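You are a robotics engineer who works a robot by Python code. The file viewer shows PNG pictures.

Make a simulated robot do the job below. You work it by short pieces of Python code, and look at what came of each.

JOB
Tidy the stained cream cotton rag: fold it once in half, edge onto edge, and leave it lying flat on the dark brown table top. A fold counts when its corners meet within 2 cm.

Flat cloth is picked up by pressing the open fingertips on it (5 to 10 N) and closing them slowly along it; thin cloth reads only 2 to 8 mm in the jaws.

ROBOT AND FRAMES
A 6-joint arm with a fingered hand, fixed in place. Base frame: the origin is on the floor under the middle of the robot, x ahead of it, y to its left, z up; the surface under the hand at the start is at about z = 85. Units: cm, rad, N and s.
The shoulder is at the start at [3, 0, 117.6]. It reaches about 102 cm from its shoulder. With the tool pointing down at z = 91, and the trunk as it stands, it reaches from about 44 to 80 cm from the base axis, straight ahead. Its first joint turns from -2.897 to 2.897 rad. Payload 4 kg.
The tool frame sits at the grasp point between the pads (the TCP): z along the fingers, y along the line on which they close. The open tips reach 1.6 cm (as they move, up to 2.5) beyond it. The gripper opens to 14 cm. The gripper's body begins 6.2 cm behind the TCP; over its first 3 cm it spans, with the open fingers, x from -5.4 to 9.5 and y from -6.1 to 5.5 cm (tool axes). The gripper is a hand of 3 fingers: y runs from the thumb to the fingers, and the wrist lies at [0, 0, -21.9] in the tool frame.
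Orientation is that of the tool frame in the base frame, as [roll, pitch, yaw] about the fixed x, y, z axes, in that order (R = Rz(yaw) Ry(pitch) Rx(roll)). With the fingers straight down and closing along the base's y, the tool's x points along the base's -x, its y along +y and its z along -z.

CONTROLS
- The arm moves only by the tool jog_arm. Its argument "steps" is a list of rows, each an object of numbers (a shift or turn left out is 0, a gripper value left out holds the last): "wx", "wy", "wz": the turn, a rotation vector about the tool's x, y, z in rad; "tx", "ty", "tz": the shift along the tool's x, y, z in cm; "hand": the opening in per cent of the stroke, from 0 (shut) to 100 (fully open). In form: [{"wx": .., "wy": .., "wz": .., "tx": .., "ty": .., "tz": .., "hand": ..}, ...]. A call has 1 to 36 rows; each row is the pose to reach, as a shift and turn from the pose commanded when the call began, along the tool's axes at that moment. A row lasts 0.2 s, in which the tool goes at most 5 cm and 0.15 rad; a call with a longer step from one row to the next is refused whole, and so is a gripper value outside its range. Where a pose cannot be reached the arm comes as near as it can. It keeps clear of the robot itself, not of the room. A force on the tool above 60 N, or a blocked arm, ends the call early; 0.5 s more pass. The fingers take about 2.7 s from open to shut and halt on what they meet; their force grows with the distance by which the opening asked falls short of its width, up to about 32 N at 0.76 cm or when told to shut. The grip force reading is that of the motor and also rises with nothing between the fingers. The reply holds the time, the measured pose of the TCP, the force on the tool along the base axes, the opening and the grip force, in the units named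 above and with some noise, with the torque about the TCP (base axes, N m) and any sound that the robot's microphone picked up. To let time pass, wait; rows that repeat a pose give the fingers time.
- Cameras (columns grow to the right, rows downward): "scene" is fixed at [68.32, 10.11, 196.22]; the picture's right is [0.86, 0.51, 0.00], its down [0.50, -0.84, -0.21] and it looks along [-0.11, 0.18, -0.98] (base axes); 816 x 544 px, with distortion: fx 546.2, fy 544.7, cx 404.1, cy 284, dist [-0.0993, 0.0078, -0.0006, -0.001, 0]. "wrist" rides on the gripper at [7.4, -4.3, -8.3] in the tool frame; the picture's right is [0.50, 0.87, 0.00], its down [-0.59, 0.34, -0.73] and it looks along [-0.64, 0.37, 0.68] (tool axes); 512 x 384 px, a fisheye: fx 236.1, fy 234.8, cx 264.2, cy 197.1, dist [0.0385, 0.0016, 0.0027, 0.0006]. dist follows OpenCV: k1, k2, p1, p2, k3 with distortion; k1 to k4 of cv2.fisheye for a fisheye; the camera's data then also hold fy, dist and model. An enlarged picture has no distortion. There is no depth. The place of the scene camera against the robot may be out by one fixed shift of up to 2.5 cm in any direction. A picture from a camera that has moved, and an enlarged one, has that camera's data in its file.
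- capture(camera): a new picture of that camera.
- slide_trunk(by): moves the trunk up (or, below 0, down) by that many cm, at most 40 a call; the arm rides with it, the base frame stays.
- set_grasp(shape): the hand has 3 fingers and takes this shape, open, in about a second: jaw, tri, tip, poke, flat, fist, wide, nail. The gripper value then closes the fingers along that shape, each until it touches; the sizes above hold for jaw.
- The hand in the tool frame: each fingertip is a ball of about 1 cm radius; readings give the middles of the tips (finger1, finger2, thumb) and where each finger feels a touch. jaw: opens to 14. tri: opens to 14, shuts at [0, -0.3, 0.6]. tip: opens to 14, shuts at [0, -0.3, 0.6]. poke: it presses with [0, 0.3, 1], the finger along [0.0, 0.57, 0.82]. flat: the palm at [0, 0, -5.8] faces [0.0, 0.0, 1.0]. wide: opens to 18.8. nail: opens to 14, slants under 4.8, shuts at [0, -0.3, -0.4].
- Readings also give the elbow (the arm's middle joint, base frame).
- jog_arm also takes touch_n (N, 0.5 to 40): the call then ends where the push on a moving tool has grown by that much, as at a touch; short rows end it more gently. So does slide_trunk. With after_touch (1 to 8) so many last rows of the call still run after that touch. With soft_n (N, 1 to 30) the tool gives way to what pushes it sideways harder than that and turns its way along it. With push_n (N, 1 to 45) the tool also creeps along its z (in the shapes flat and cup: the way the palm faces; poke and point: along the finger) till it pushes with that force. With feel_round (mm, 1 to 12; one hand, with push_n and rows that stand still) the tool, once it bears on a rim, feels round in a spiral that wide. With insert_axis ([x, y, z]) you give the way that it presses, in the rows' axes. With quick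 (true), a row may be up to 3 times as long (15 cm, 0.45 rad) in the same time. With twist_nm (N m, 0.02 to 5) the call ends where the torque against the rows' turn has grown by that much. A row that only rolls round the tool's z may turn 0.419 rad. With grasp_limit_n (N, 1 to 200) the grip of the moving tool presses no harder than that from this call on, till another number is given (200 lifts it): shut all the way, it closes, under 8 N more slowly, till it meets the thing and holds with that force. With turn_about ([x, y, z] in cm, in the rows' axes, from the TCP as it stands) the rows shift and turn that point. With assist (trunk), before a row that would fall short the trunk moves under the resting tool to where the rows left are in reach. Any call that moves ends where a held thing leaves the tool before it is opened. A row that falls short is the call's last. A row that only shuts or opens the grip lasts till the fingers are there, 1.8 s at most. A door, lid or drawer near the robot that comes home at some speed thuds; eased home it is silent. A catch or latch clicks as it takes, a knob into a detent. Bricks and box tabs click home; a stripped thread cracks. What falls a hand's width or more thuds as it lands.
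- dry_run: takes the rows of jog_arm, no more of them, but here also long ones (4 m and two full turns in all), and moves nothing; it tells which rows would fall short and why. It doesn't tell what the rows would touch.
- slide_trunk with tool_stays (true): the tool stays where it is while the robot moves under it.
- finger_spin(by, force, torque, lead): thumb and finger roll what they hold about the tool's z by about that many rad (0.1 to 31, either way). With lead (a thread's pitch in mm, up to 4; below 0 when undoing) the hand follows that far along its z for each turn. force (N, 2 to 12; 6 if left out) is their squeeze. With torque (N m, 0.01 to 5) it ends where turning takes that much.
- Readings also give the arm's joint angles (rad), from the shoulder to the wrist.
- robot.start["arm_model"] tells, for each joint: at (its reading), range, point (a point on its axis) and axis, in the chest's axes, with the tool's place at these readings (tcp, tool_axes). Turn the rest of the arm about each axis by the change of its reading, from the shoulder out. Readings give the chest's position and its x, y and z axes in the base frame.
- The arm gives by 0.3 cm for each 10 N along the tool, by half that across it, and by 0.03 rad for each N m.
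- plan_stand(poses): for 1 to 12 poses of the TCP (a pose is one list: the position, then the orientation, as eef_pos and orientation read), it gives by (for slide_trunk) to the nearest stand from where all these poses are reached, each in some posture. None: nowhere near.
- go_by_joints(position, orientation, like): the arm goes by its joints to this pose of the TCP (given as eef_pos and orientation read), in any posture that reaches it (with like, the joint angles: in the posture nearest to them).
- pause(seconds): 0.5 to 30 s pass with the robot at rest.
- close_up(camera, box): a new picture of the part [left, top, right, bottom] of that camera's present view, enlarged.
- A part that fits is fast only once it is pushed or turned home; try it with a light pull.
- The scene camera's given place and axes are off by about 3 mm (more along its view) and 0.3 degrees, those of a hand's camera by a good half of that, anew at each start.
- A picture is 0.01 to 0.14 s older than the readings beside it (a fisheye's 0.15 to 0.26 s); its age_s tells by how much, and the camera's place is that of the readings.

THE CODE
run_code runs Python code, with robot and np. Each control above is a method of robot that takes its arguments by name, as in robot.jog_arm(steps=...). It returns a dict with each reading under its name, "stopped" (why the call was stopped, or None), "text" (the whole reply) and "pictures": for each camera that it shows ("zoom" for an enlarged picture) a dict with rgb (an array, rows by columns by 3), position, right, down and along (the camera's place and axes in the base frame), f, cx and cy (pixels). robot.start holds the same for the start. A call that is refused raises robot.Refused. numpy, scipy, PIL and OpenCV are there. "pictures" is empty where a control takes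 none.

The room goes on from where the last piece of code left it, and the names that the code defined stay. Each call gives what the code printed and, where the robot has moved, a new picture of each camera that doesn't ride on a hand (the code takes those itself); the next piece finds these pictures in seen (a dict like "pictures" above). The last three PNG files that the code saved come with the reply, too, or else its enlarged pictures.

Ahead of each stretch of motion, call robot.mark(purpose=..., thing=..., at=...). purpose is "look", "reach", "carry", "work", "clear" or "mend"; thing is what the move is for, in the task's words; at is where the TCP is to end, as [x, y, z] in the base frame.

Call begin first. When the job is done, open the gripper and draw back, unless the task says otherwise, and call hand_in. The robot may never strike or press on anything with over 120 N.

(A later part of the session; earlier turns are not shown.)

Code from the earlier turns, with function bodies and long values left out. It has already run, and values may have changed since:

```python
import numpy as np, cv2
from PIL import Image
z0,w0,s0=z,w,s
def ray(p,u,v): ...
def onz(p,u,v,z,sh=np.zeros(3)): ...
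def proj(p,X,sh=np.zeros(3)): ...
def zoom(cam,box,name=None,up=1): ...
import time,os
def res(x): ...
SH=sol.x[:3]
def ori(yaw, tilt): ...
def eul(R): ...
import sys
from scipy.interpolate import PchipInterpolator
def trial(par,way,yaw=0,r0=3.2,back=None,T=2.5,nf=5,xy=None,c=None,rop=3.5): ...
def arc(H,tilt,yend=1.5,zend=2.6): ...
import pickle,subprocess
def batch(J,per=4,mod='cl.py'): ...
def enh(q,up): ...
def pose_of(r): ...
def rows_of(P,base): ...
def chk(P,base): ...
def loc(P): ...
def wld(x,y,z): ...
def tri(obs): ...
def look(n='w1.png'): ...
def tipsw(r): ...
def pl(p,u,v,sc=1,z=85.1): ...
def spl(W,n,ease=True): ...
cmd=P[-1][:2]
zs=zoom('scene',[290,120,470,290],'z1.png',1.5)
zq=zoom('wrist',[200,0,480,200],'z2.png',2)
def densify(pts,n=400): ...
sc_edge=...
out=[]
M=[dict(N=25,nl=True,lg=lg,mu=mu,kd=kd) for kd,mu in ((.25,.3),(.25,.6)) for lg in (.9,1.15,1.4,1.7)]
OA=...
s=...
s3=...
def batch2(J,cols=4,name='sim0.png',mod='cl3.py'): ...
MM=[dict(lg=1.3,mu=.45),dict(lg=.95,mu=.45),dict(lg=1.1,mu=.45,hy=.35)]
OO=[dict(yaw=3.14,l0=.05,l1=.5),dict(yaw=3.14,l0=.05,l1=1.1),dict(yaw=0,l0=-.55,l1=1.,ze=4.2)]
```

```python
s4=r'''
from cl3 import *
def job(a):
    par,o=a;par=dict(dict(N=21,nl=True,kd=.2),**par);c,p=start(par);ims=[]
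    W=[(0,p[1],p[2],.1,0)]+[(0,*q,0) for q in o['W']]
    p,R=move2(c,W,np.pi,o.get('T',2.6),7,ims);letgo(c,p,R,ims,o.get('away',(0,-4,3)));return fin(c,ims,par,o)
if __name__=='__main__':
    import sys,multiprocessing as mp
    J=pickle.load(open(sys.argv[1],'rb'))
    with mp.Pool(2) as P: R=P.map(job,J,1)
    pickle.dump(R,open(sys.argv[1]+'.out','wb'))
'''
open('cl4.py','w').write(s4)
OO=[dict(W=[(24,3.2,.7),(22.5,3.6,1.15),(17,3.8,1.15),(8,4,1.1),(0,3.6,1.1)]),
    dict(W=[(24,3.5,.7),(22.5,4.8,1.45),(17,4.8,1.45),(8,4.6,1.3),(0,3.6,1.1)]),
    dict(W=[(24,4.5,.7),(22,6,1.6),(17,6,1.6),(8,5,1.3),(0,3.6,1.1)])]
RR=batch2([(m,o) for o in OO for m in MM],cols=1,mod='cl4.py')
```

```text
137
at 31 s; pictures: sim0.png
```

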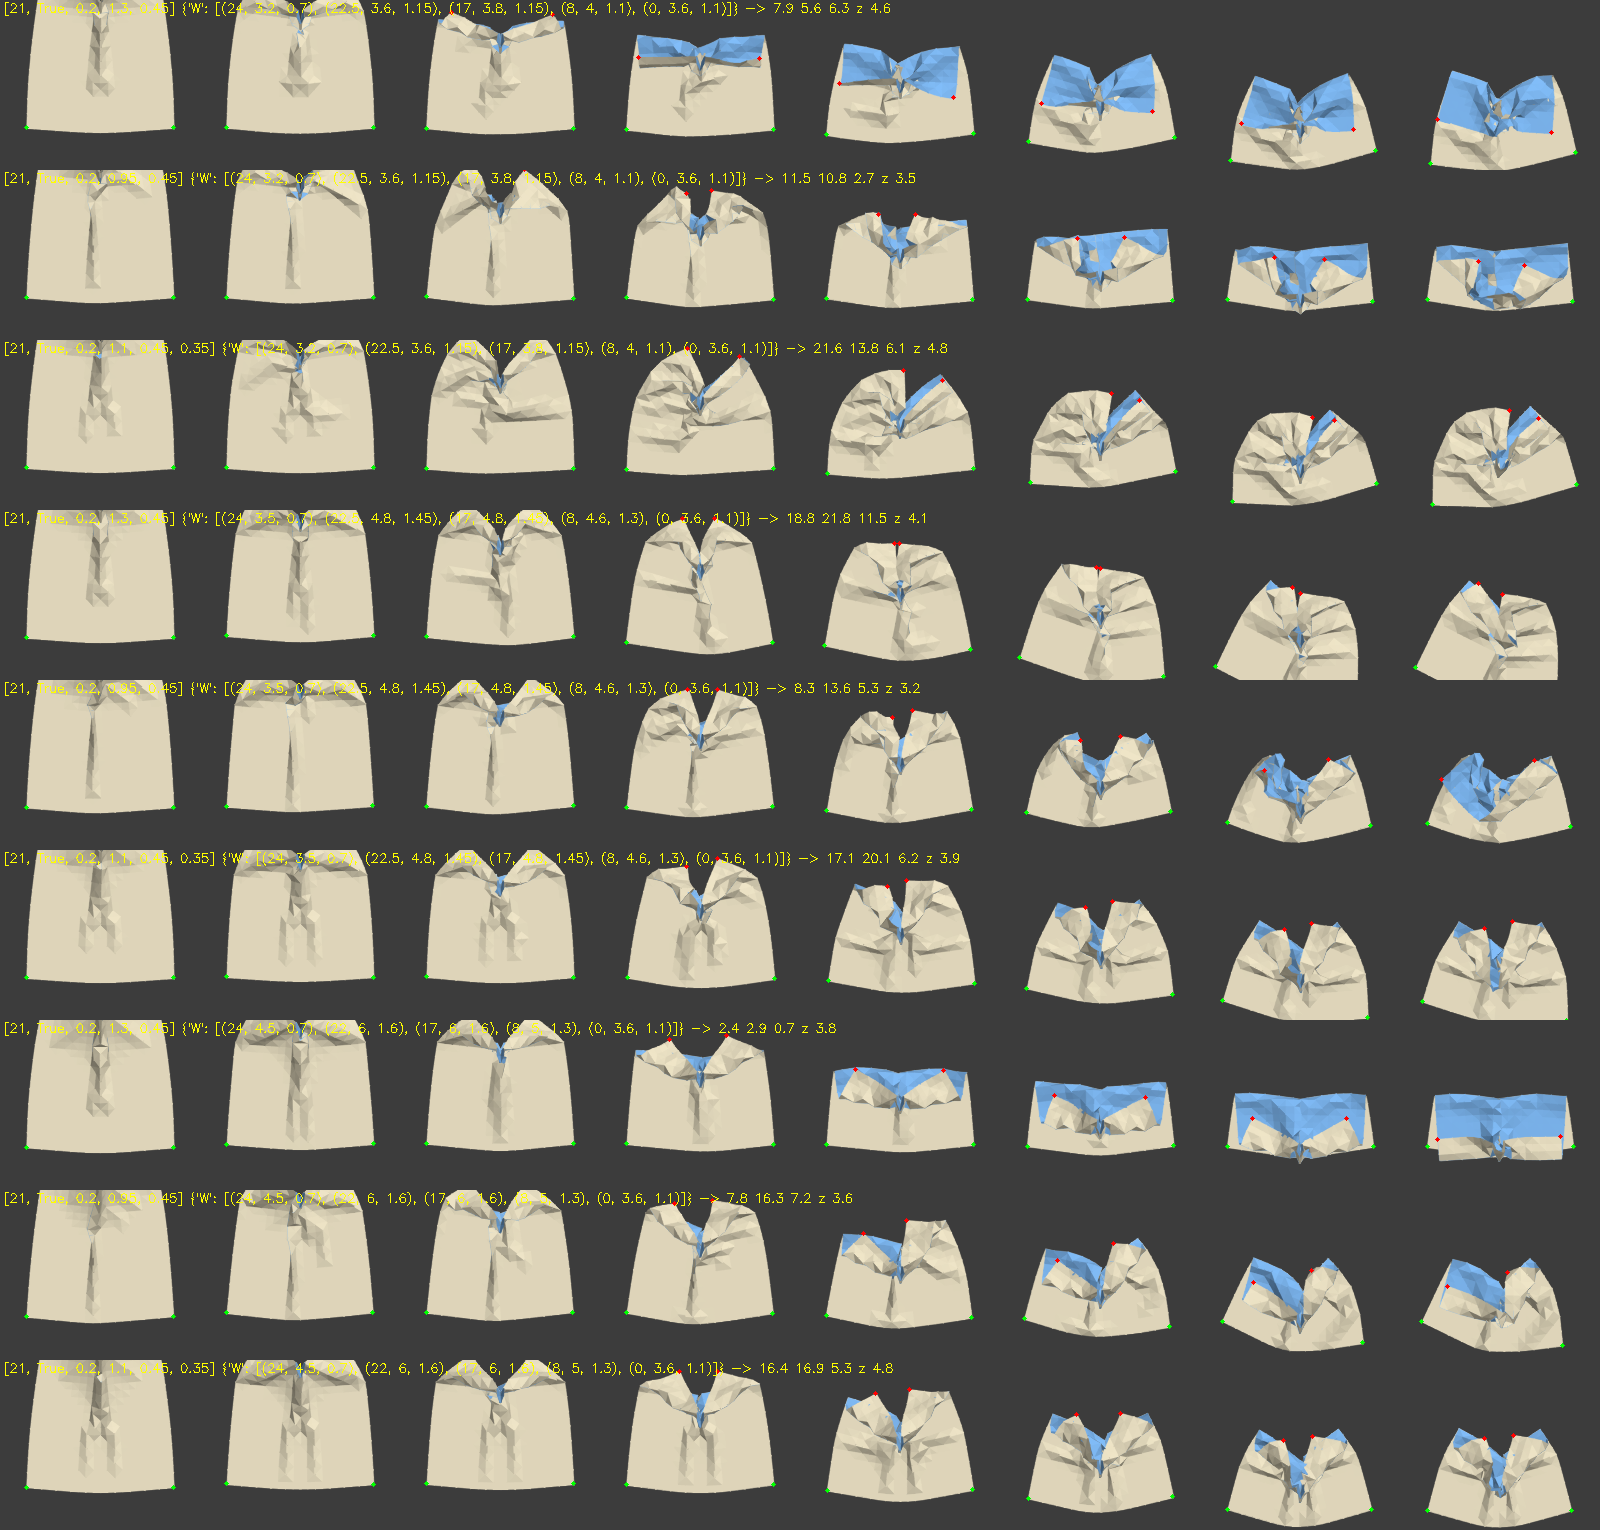

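```python
s5=r'''
from cl3 import *
def pinch3(c,m,e,a,yaw,lean,r0=3.7,r1=1.35):
    R=RR(a,yaw,lean);rr=lambda f:r0+(r1-r0)*f
    def pose(f):
        t=(fing(rr(f),f)[:2]@R.T).mean(0);mm=m+e*.866*(r0-rr(f));return np.array([mm[0]-t[0],mm[1]-t[1],1.-t[2]]),R
    p,_=pose(0);A=c.bary(fing(r0,0)[:2]@R.T+p);dn=R.T@[0,0,-1.]
    c.att=(A,lambda f:fing(rr(f),f)[:2]+dn,5e5)
    kick=np.exp(-((c.x[:,:2]-m)**2/4).sum(1))[:,None]*[0,0,5000.]
    c.run(.9,pose,lambda f:fing(rr(f),f),extra=lambda f:kick*(f<.3))
    p,_=pose(1);P=(c.S@c.x-p)@R;d=np.linalg.norm(P-[0,.6,0],axis=1);sel=np.argsort(d)[:max(8,(d<1.05).sum())]
    c.att=(c.S[sel].toarray(),P[sel],3e5);c.r=r1;return p
def corner(c,side,o,ims,last):
    I=c.I;k=-1 if side>0 else 0;K=c.x[I[k,-1],:2];n=int(round(6/c.h));K2=c.x[I[k-side*n,-1],:2];tg=c.x[I[k,0],:2]
    bx=c.x[I[-1,0],:2]-c.x[I[0,0],:2];bx/=np.linalg.norm(bx);by=np.array([-bx[1],bx[0]]);b=np.arctan2(bx[1],bx[0])
    e=(K2-K)/np.linalg.norm(K2-K);a=np.arctan2(-side*e[1],-side*e[0]);inw=np.array([np.sin(a),-np.cos(a)])
    yaw=np.pi;l1=o['l2'] if last else o['l1'];p=pinch3(c,K+e*3.9+inw*.9,e,a,yaw,.05)
    en=np.r_[tg-side*bx*(5.2 if last else o.get('in1',4.3))+by*(o.get('dy2',1.) if last else o.get('dy1',1.)),2.6+.9*l1**2];H=o['H2'] if last else o['H1']
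    a1=b+(o.get('a2',0)*side if last else o.get('a1',0)*side)
    W=[[*(en[:2]+(p[:2]-en[:2])*(1+np.cos(f*np.pi))/2),p[2]+(en[2]-p[2])*f+(H-2.5)*np.sin(f*np.pi),.05+(l1-.05)*min(1,f*1.2),a+(a1-a)*min(1,f*1.2)] for f in np.linspace(0,1,11)]
    p,R=move2(c,W,yaw,2.,3,ims);letgo(c,p,R,ims,np.r_[-by*4+side*bx*(2 if last else 0),0.5],2.2)
def job(a):
    par,o=a;c=Cloth(**dict(dict(N=21,alt=True,ruck=False,nl=True,kd=.1),**par));c.run(.05);ims=[]
    corner(c,1,o,ims,0);corner(c,-1,o,ims,1);return fin(c,ims,par,o)
if __name__=='__main__':
    import sys,multiprocessing as mp
    J=pickle.load(open(sys.argv[1],'rb'))
    with mp.Pool(2) as P: R=P.map(job,J,1)
    pickle.dump(R,open(sys.argv[1]+'.out','wb'))
'''
open('cl5.py','w').write(s5)
MM=[dict(lg=1.3,mu=.6),dict(lg=.95,mu=.6),dict(lg=1.1,mu=.6,hy=.3)]
OO=[dict(l1=1.,l2=.65,H1=11,H2=7),dict(l1=1.,l2=.65,H1=11,H2=9.5,a2=.4),dict(l1=.5,l2=1.25,H1=11,H2=8.5,a2=.4)]
RR=batch2([(m,o) for o in OO for m in MM],cols=1,mod='cl5.py')
```

```text
322
at 31 s; pictures: sim0.png
```

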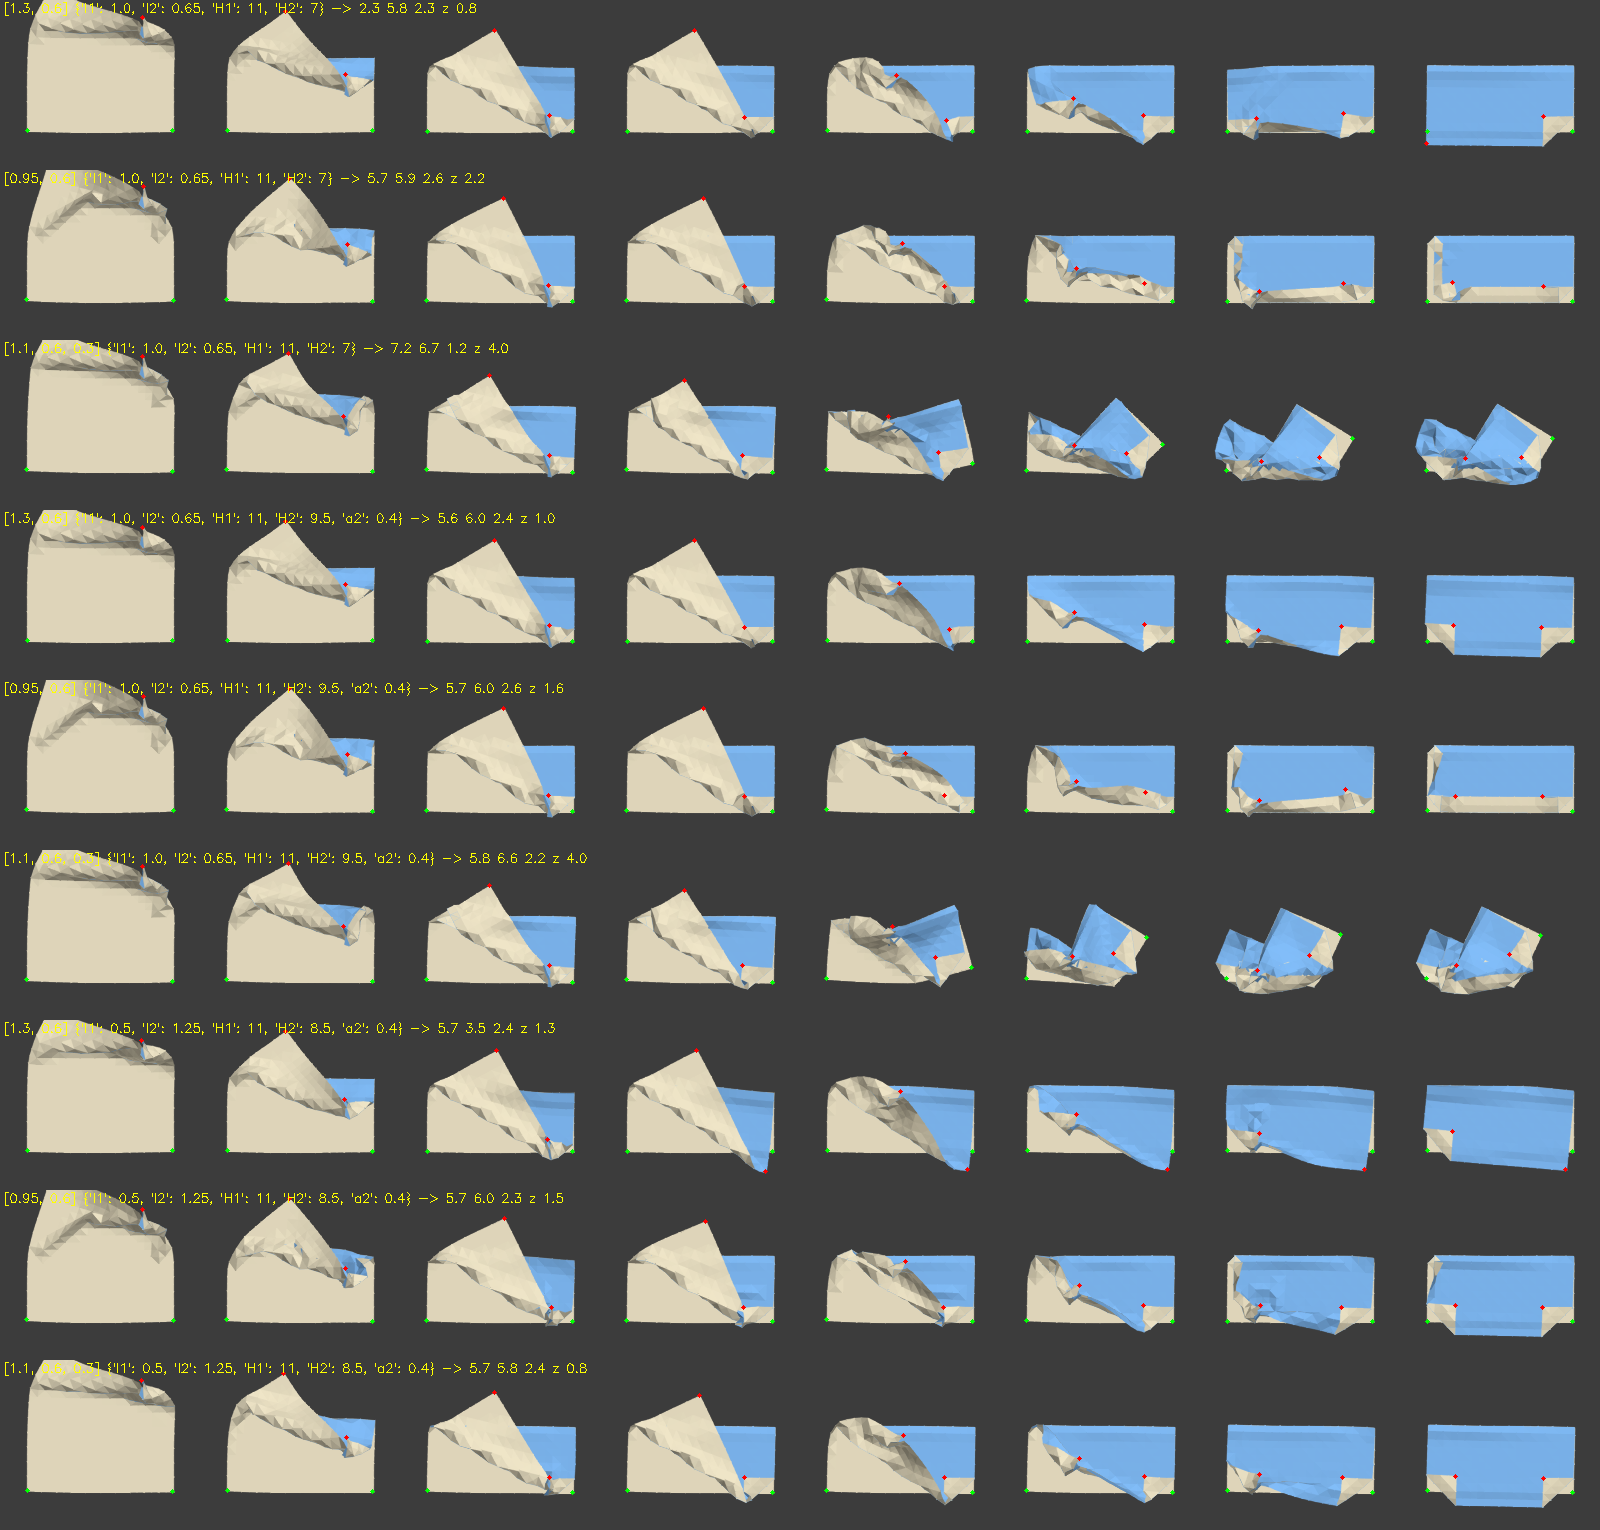

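```python
robot.mark(purpose='mend',thing='stained cream cotton rag',at=[float(v) for v in wld(.6,25.5,1.9)])
W=[(.33,16.5,4.5,.42,-.04),(.42,19.5,4.2,.34,-.035),(.52,22.5,3.4,.26,-.03),(.58,24.6,2.5,.21,-.03),(.6,25.4,2.0,.2,-.03)]
P=[(wld(x,y,z),ori(np.pi+a,t),None) for x,y,z,t,a in spl(W,8)]; print(chk(P,cmd))
r=robot.jog_arm(steps=rows_of(P,cmd)); cmd=P[-1][:2]; print(r['text']); print(loc(r['eef_pos'])); print(tipsw(r))
w9=look(); zs=zoom('scene',[290,120,470,290],'z1.png',1.5)
```

```text
(np.float64(1.4461547512413544), 0.038216582660583115)
time_s: 32.6
eef_pos: [42.42, 54.2, 86.97]
orientation: [-2.935, 0.004, 0.107]
force: [0.4, 0.0, -1.0]
wrist_torque: [-0.04, 0.03, 0.04]
finger_gap: 2.08
gripper_force: 10.1
shape: jaw
fingertips: [[1.11, 0.64, 0.14], [-1.08, 0.62, 0.13], [-0.03, -1.38, 0.17]]
joint angles: [-0.894, 1.091, 0.0, 2.447, 0.15, 1.428, 2.347]
elbow: [22.9, 25.25, 134.62]
joints allow a turn about the tool's z of: [0.524, -5.236]
trunk travel left (down, up): [-17.5, 41.5]
chest position: [0.03, -0.06, 117.56]
chest axes: [[1.0, 0.0, -0.0002], [0.0, 1.0, -0.0003], [0.0002, 0.0003, 1.0]]
[ 0.55 25.48  1.97]
[[ 1.64 24.85  1.7 ]
 [-0.55 24.94  1.72]
 [ 0.56 26.87  2.09]]
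at 33 s; pictures: scene, w1.png, z1.png
```

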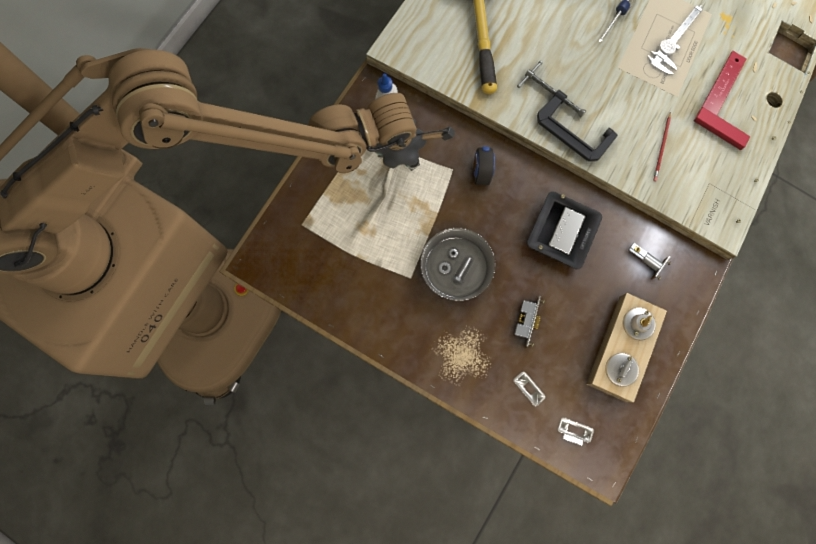

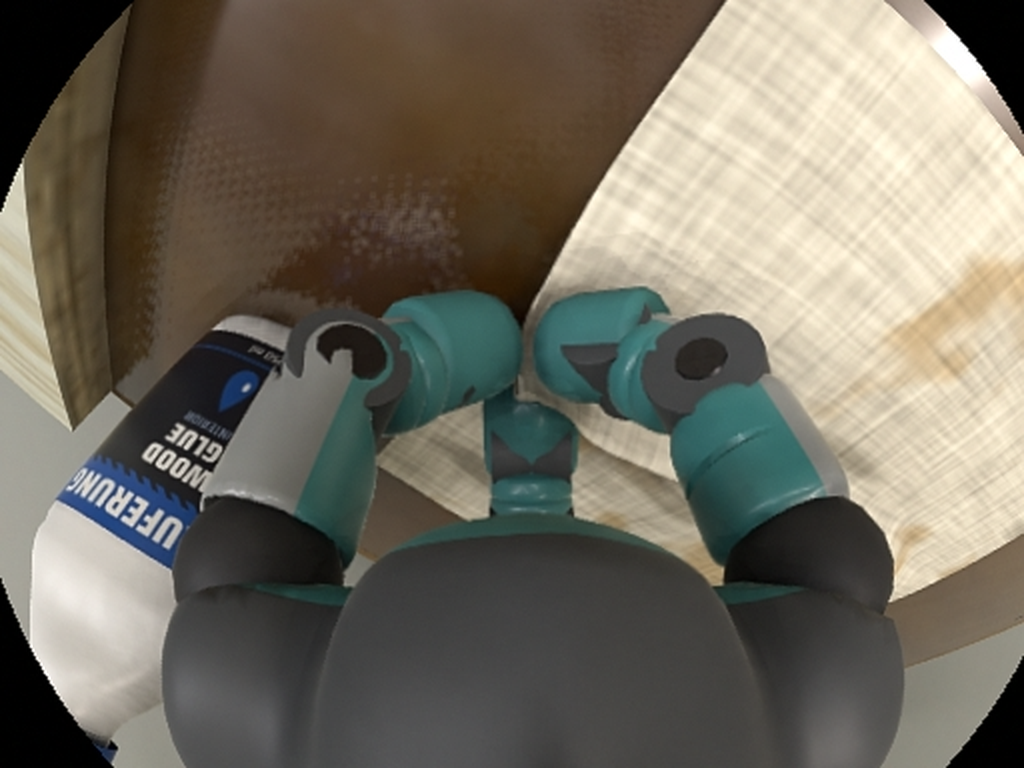

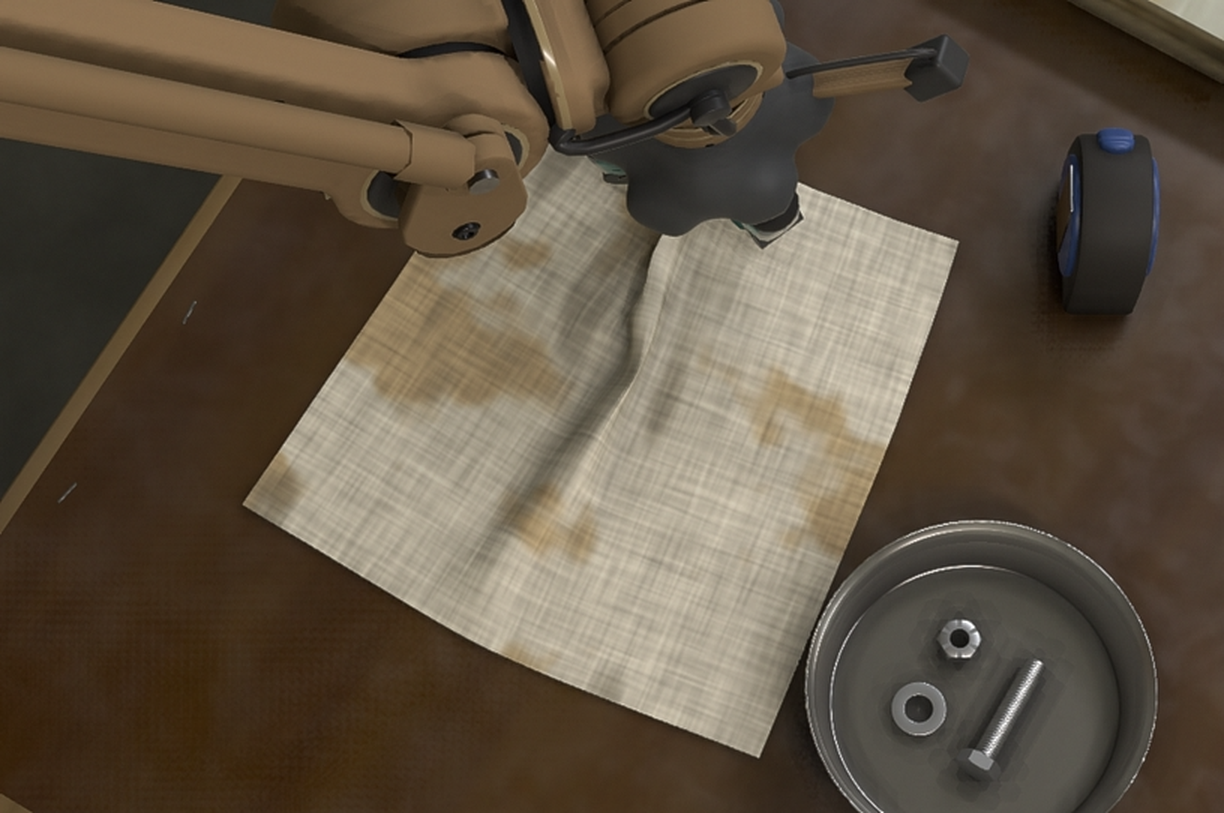

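```python
p0_,R0_=cmd; P=[(p0_+R0_[:,2]*.25,R0_,None),(p0_+R0_[:,2]*.5,R0_,None)]
hs=(15,19,23,27,31,35,39,43,47,52)
for k,h in enumerate(hs):
    f=(k+1)/len(hs); P.append((p0_+R0_[:,2]*(.5-.6*min(1,f*2.5))-R0_[:,1]*1.3*f,ori(np.pi-.03,.2+.07*f),float(h)))
robot.mark(purpose='mend',thing='stained cream cotton rag',at=[float(v) for v in P[-1][0]])
r=robot.jog_arm(steps=rows_of(P,cmd),push_n=5); print(r['text']); print(loc(r['eef_pos'])); print(tipsw(r))
w10=look(); zs=zoom('scene',[290,120,470,290],'z1.png',1.5)
```

```text
time_s: 35.5
eef_pos: [42.26, 55.39, 87.5]
orientation: [-2.879, 0.005, 0.106]
force: [-1.0, 1.1, 11.5]
wrist_torque: [-0.2, -0.1, -0.02]
finger_gap: 7.83
gripper_force: 0.0
shape: jaw
fingertips: [[4.52, 2.65, 0.52], [-4.56, 2.71, 0.54], [-0.01, -4.73, 0.58]]
touch: [[4.12, 3.08, 1.74], [-4.24, 3.21, 1.66], -]
joint angles: [-0.894, 1.089, 0.0, 2.447, 0.19, 1.388, 2.342]
elbow: [23.36, 25.28, 134.13]
joints allow a turn about the tool's z of: [0.524, -5.236]
trunk travel left (down, up): [-17.5, 41.5]
chest position: [-0.06, 0.1, 117.56]
chest axes: [[1.0, 0.0001, 0.0004], [-0.0001, 1.0, 0.0002], [-0.0004, -0.0002, 1.0]]
[ 0.55 26.68  2.5 ]
[[ 4.98 24.11  1.29]
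 [-4.09 24.36  1.3 ]
 [ 0.7  31.4   3.17]]
at 36 s; pictures: scene, w1.png, z1.png
```

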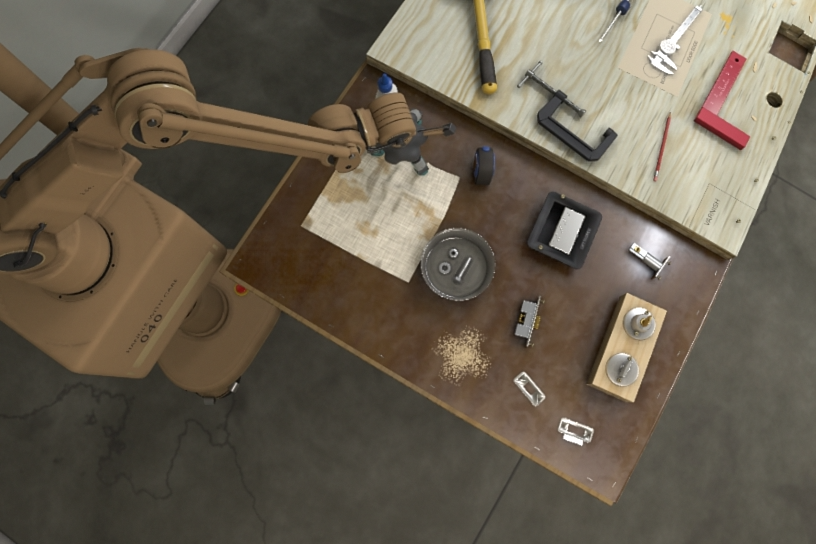

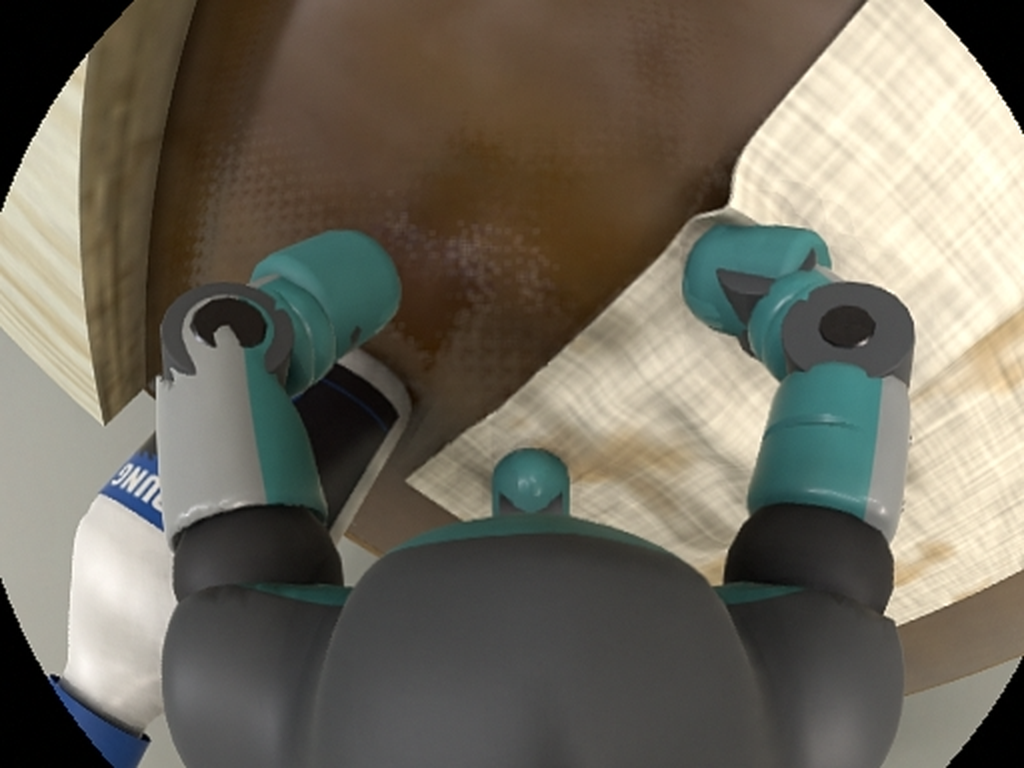

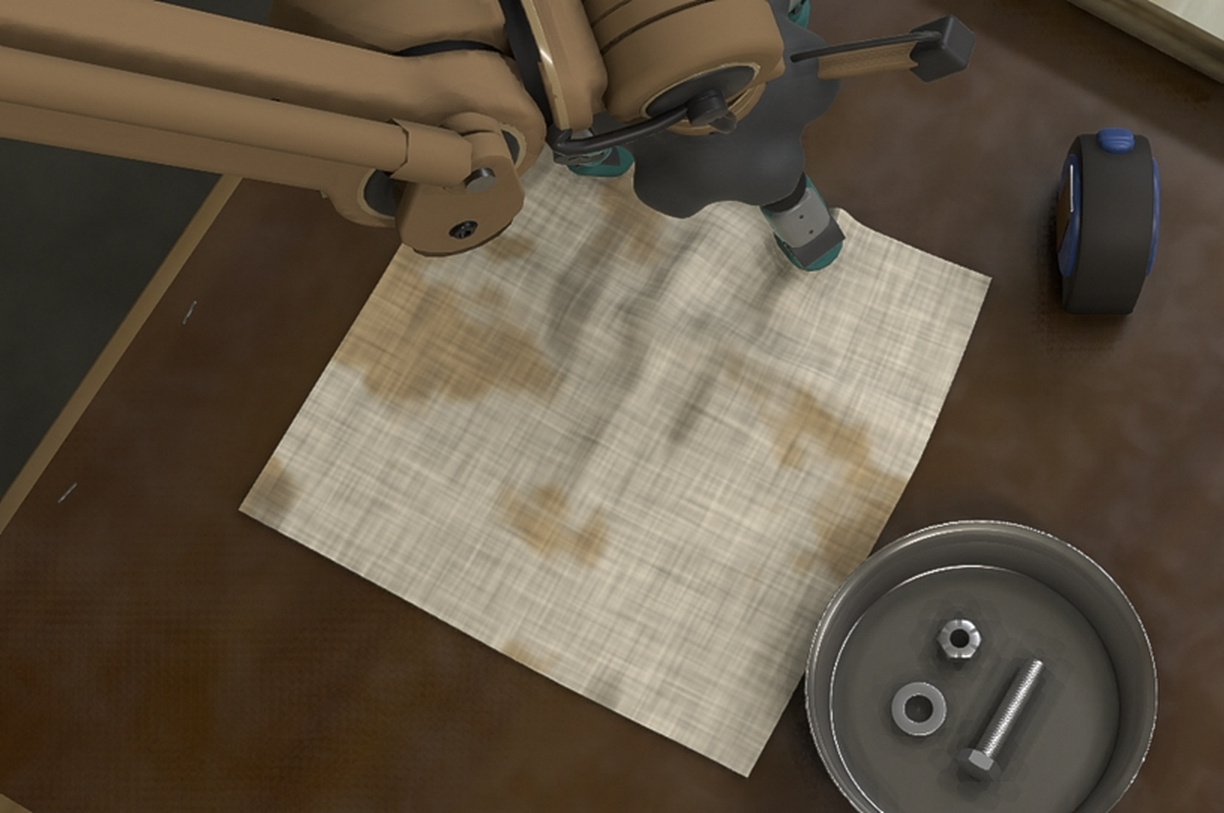

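```python
print('A,B,C',[pl(zs,u,v,1.5) for u,v in ((239,510),(748,776),(991,278))],'D',pl(w10,405,480,2))
print('far edge',[pl(zs,u,v,1.5)[:2] for u,v in ((930,250),(870,227),(845,210))],[pl(w10,u,v,2)[:2] for u,v in ((865,2),(800,80),(745,148),(732,180),(728,207),(700,213),(660,255),(550,365))])
Image.fromarray(w0['rgb'][200:260,300:370]).resize((980,840),Image.BICUBIC).save('z2.png')
# overlay: box guesses for the tape measure
im=np.array(Image.fromarray(w0['rgb'][200:260,300:370]).resize((980,840),Image.BICUBIC))
for h in (89,90,91,92,93):
    X=onz(zs,1115/1.5,137/1.5,h,SH); q=(proj(w0,X)[0]+.5-[300,200])*14; print(h,loc(X)); cv2.circle(im,(int(q[0]),int(q[1])),6,(255,0,0),-1); cv2.putText(im,str(h),(int(q[0])+8,int(q[1])),0,.7,(255,255,0),2)
Image.fromarray(im).save('z2.png')
```

```text
A,B,C [array([-13.21,   2.15,   0.1 ]), array([12.84, -0.2 ,  0.1 ]), array([14.03, 25.9 ,  0.1 ])] D [-9.7  27.97  0.1 ]
far edge [array([10.91, 26.08]), array([ 7.92, 26.05]), array([ 6.52, 26.38])] [array([12.19, 25.49]), array([ 9.79, 25.55]), array([ 7.75, 25.56]), array([ 6.96, 25.32]), array([ 6.38, 24.98]), array([ 5.84, 25.42]), array([ 4.36, 25.53]), array([-0.4 , 26.02])]
89 [16.92 32.71  4.  ]
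90 [16.96 32.19  5.  ]
91 [17.   31.68  6.  ]
92 [17.04 31.17  7.  ]
93 [17.09 30.65  8.  ]
at 36 s; pictures: z2.png
```

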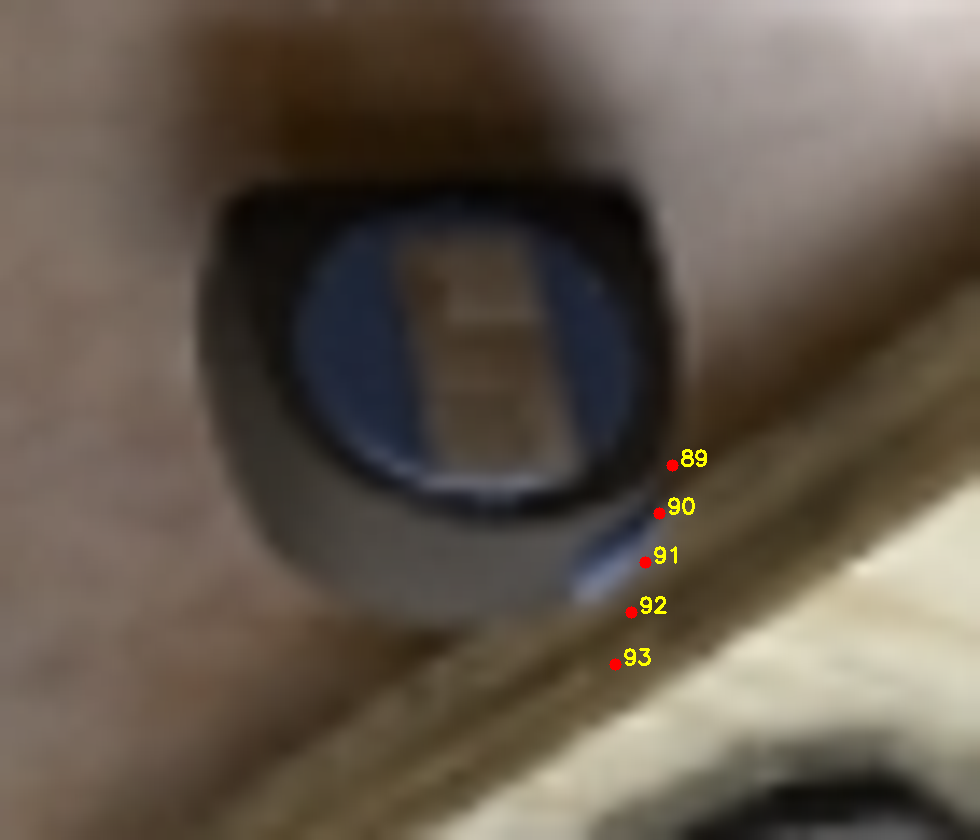

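```python
p,R=pose_of(r); cmd=(p+R[:,2]*.3,R)
robot.mark(purpose='reach',thing='right far corner of the rag',at=[float(v) for v in wld(10.0,26.1,1.9)])
W=[(.55,26.68,2.3,.26,-.03,52),(.8,26.5,3.6,.25,-.03,52),(2.5,26.3,4.6,.22,-.02,48),(6,26.15,4.8,.16,-.01,40),(9.2,26.1,4.3,.11,0,36),(10,26.1,3.5,.1,0,36)]
Q=spl(W,8); hs=(52,52,48,44,40,36,36,36)
P=[(wld(x,y,z),ori(np.pi+a,t),float(h)) for (x,y,z,t,a,_),h in zip(Q,hs)]; print(chk(P,cmd))
r=robot.jog_arm(steps=rows_of(P,cmd)); cmd=P[-1][:2]; print(r['text']); print(loc(r['eef_pos'])); print(tipsw(r))
w11=look(); zs=zoom('scene',[290,120,490,290],'z1.png',1.5)
```

```text
(np.float64(1.7533484025262662), 0.030442900008184056)
time_s: 38.3
eef_pos: [51.69, 56.17, 88.49]
orientation: [-3.031, 0.001, 0.142]
force: [-0.5, -0.9, -0.4]
wrist_torque: [-0.01, -0.03, 0.02]
finger_gap: 5.09
gripper_force: 0.0
shape: jaw
fingertips: [[3.09, 1.84, 0.67], [-3.08, 1.74, 0.5], [0.0, -3.5, 0.55]]
joint angles: [-0.831, 1.258, 0.0, 2.152, 0.086, 1.501, 2.257]
elbow: [26.42, 25.61, 129.02]
joints allow a turn about the tool's z of: [0.698, -5.236]
trunk travel left (down, up): [-17.5, 41.5]
chest position: [0.1, 0.1, 117.51]
chest axes: [[1.0, 0.0, -0.0003], [0.0, 1.0, -0.0003], [0.0003, 0.0003, 1.0]]
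[10.   26.15  3.49]
[[13.09 24.4   2.62]
 [ 6.92 24.47  2.8 ]
 [ 9.99 29.69  3.33]]
at 38 s; pictures: scene, w1.png, z1.png
```

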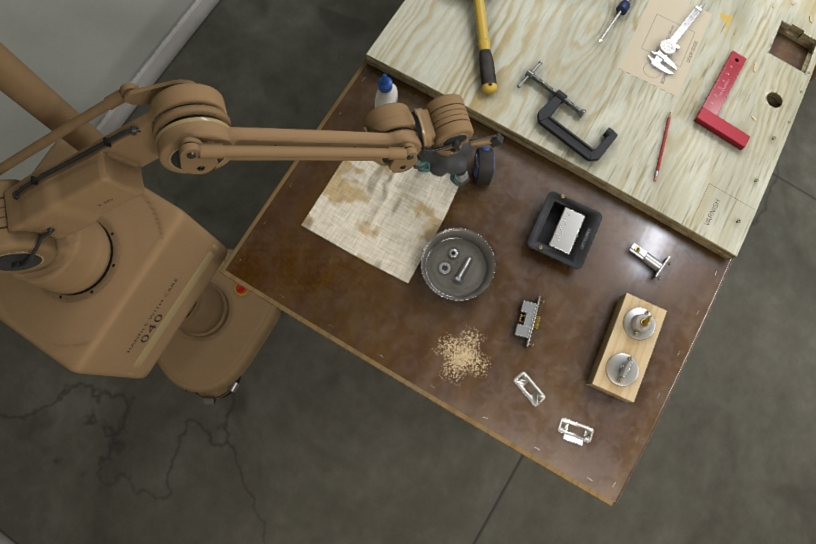

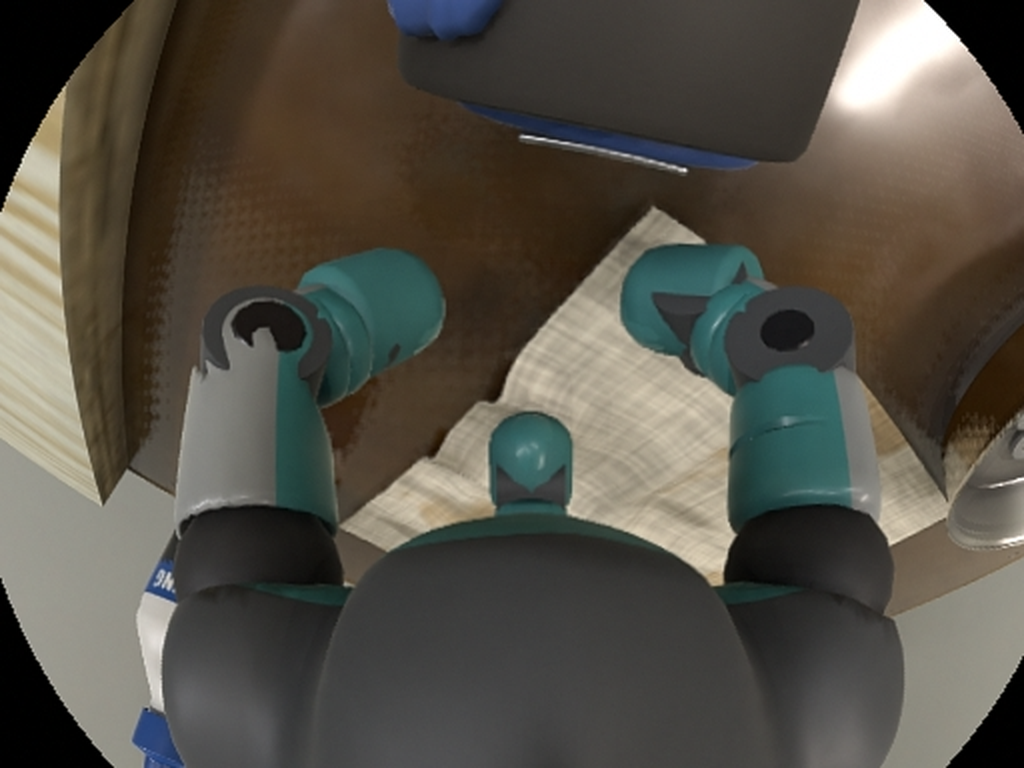

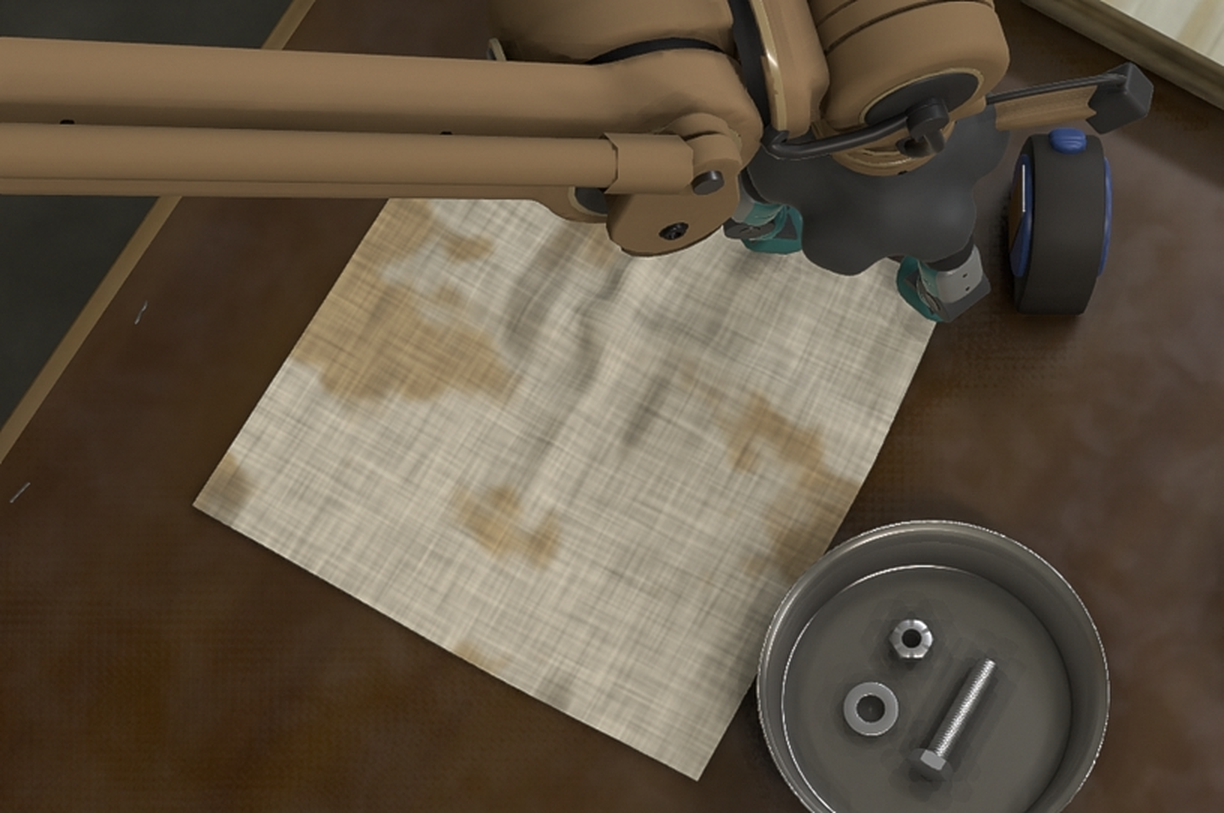

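```python
zw=zoom('wrist',[200,80,380,260],'z2.png',2)
for u,v in ((653,206),(600,264),(560,307),(520,352),(508,380),(498,400),(478,403),(445,438),(435,457),(418,461),(700,238),(870,395),(945,500)):
    print((u,v),pl(w11,u,v,2)[:2],pl(w11,u,v,2,85.8)[:2])
print([pl(zs,u,v,1.5)[:2] for u,v in ((193,504),(698,780),(935,325))])
```

```text
(653, 206) [14.64 25.31] [14.81 25.55]
(600, 264) [12.37 25.44] [12.67 25.67]
(560, 307) [10.48 25.58] [10.88 25.8 ]
(520, 352) [ 8.23 25.7 ] [ 8.77 25.92]
(508, 380) [ 6.89 25.42] [ 7.5  25.66]
(498, 400) [ 5.8  25.25] [ 6.48 25.49]
(478, 403) [ 5.22 25.79] [ 5.93 26.  ]
(445, 438) [ 2.54 26.01] [ 3.4  26.21]
(435, 457) [ 1.06 25.87] [ 2.01 26.08]
(418, 461) [ 0.27 26.39] [ 1.27 26.57]
(700, 238) [14.69 23.67] [14.85 24.  ]
(870, 395) [14.34 13.82] [14.52 14.72]
(945, 500) [13.19  1.63] [13.43  3.24]
[array([-13.25,   2.45]), array([12.83, -0.4 ]), array([14.55, 23.61])]
at 38 s; pictures: z2.png
```

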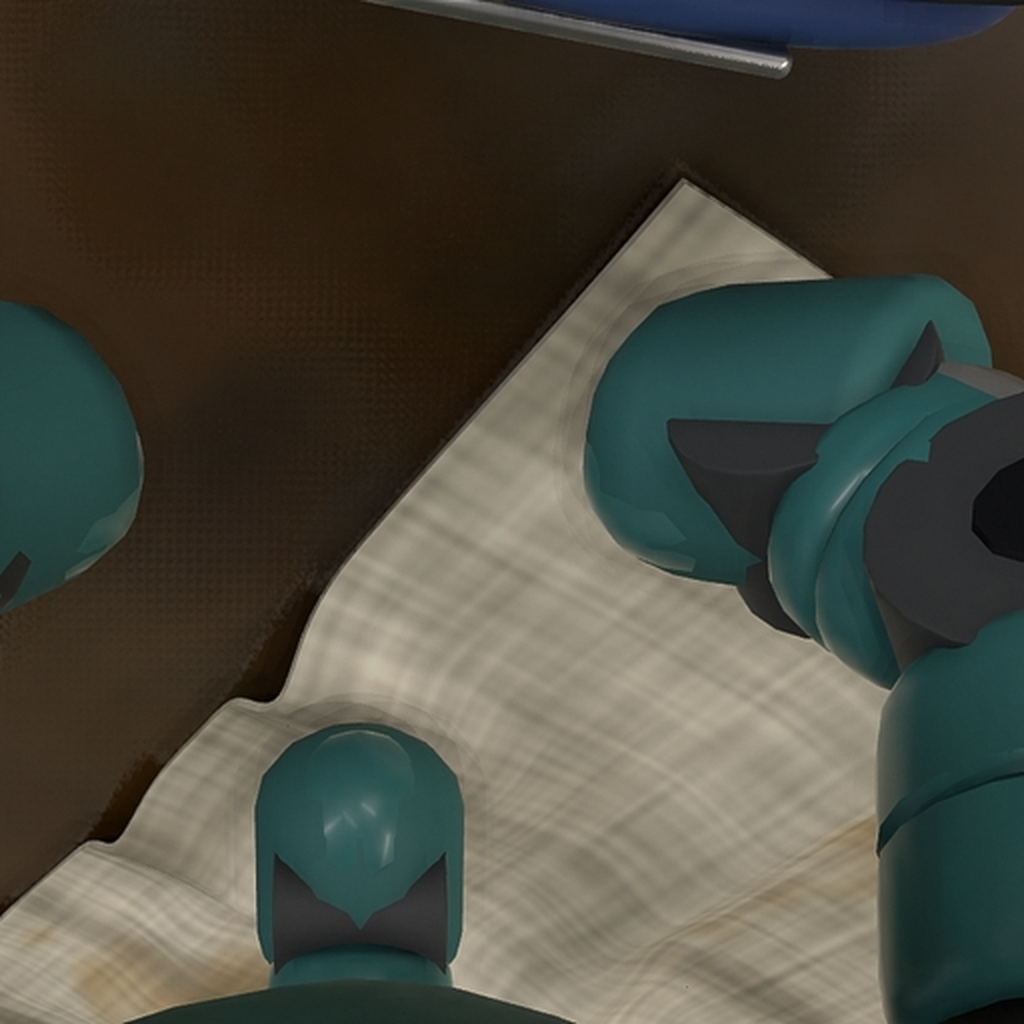

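```python
robot.mark(purpose='reach',thing='right far corner of the rag',at=[float(v) for v in wld(10.7,26.15,1.9)])
P=[(wld(x,26.15,z),ori(np.pi+a,.1),None) for x,z,a in ((10.25,3.2,-.025),(10.5,2.85,-.045),(10.66,2.5,-.06),(10.7,2.2,-.06),(10.7,1.95,-.06),(10.7,1.75,-.06),(10.7,1.55,-.06),(10.7,1.35,-.06))]
r=robot.jog_arm(steps=rows_of(P,cmd),touch_n=4); print(r['text']); print(loc(r['eef_pos'])); print(tipsw(r))
w12=look('w0.png')
if r['stopped'] and tipsw(r)[:2,2].max()<1.6:
    hs=(33.5,31,28.5,26,23.5,21,18.5,16,13.5)
    steps=[dict(hand=36.)]*3+[dict(hand=float(h),ty=round((36-h)*.038,3),tx=round(-(36-h)*.07,3)) for h in hs]
    r=robot.jog_arm(steps=steps,push_n=7); print(r['text']); print(loc(r['eef_pos'])); print(tipsw(r))
    w13=look(); zw=zoom('wrist',[190,90,350,250],'z2.png',2)
```

```text
time_s: 40.1
eef_pos: [52.49, 56.13, 86.96]
orientation: [-3.036, 0.004, 0.082]
force: [0.5, -0.1, 2.3]
wrist_torque: [-0.03, -0.06, -0.01]
finger_gap: 5.06
gripper_force: 0.0
shape: jaw
fingertips: [[3.05, 1.81, 0.71], [-3.08, 1.74, 0.5], [0.0, -3.5, 0.55]]
joint angles: [-0.826, 1.304, 0.0, 2.149, 0.082, 1.503, 2.313]
elbow: [27.0, 25.59, 127.22]
joints allow a turn about the tool's z of: [0.698, -5.236]
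trunk travel left (down, up): [-17.5, 41.5]
chest position: [0.09, 0.08, 117.51]
chest axes: [[1.0, 0.0, -0.0002], [0.0, 1.0, -0.0002], [0.0002, 0.0002, 1.0]]
stopped in row 7: the force on the tool changed by as much as was asked; the commanded pose now lies on the row's line, as far along as the tool got
[10.79 26.    1.96]
[[13.73 24.1   1.05]
 [ 7.61 24.5   1.29]
 [10.99 29.53  1.78]]
time_s: 43.0
eef_pos: [50.82, 55.24, 86.78]
orientation: [-3.035, 0.007, 0.082]
force: [1.3, -1.0, 6.0]
wrist_torque: [-0.07, -0.05, 0.02]
finger_gap: 2.01
gripper_force: 0.0
shape: jaw
fingertips: [[1.69, 1.01, 0.49], [-1.36, 0.8, 0.47], [-0.01, -2.0, 0.44]]
joint angles: [-0.833, 1.26, 0.0, 2.21, 0.082, 1.504, 2.32]
elbow: [26.59, 25.74, 128.82]
joints allow a turn about the tool's z of: [0.698, -5.236]
trunk travel left (down, up): [-17.5, 41.5]
chest position: [0.06, 0.05, 117.51]
chest axes: [[1.0, 0.0, 0.0001], [0.0, 1.0, 0.0001], [-0.0001, -0.0001, 1.0]]
[ 9.01 25.35  1.78]
[[10.64 24.3   1.17]
 [ 7.61 24.68  1.24]
 [ 9.11 27.38  1.56]]
at 43 s; pictures: scene, w0.png, w1.png, z2.png
```

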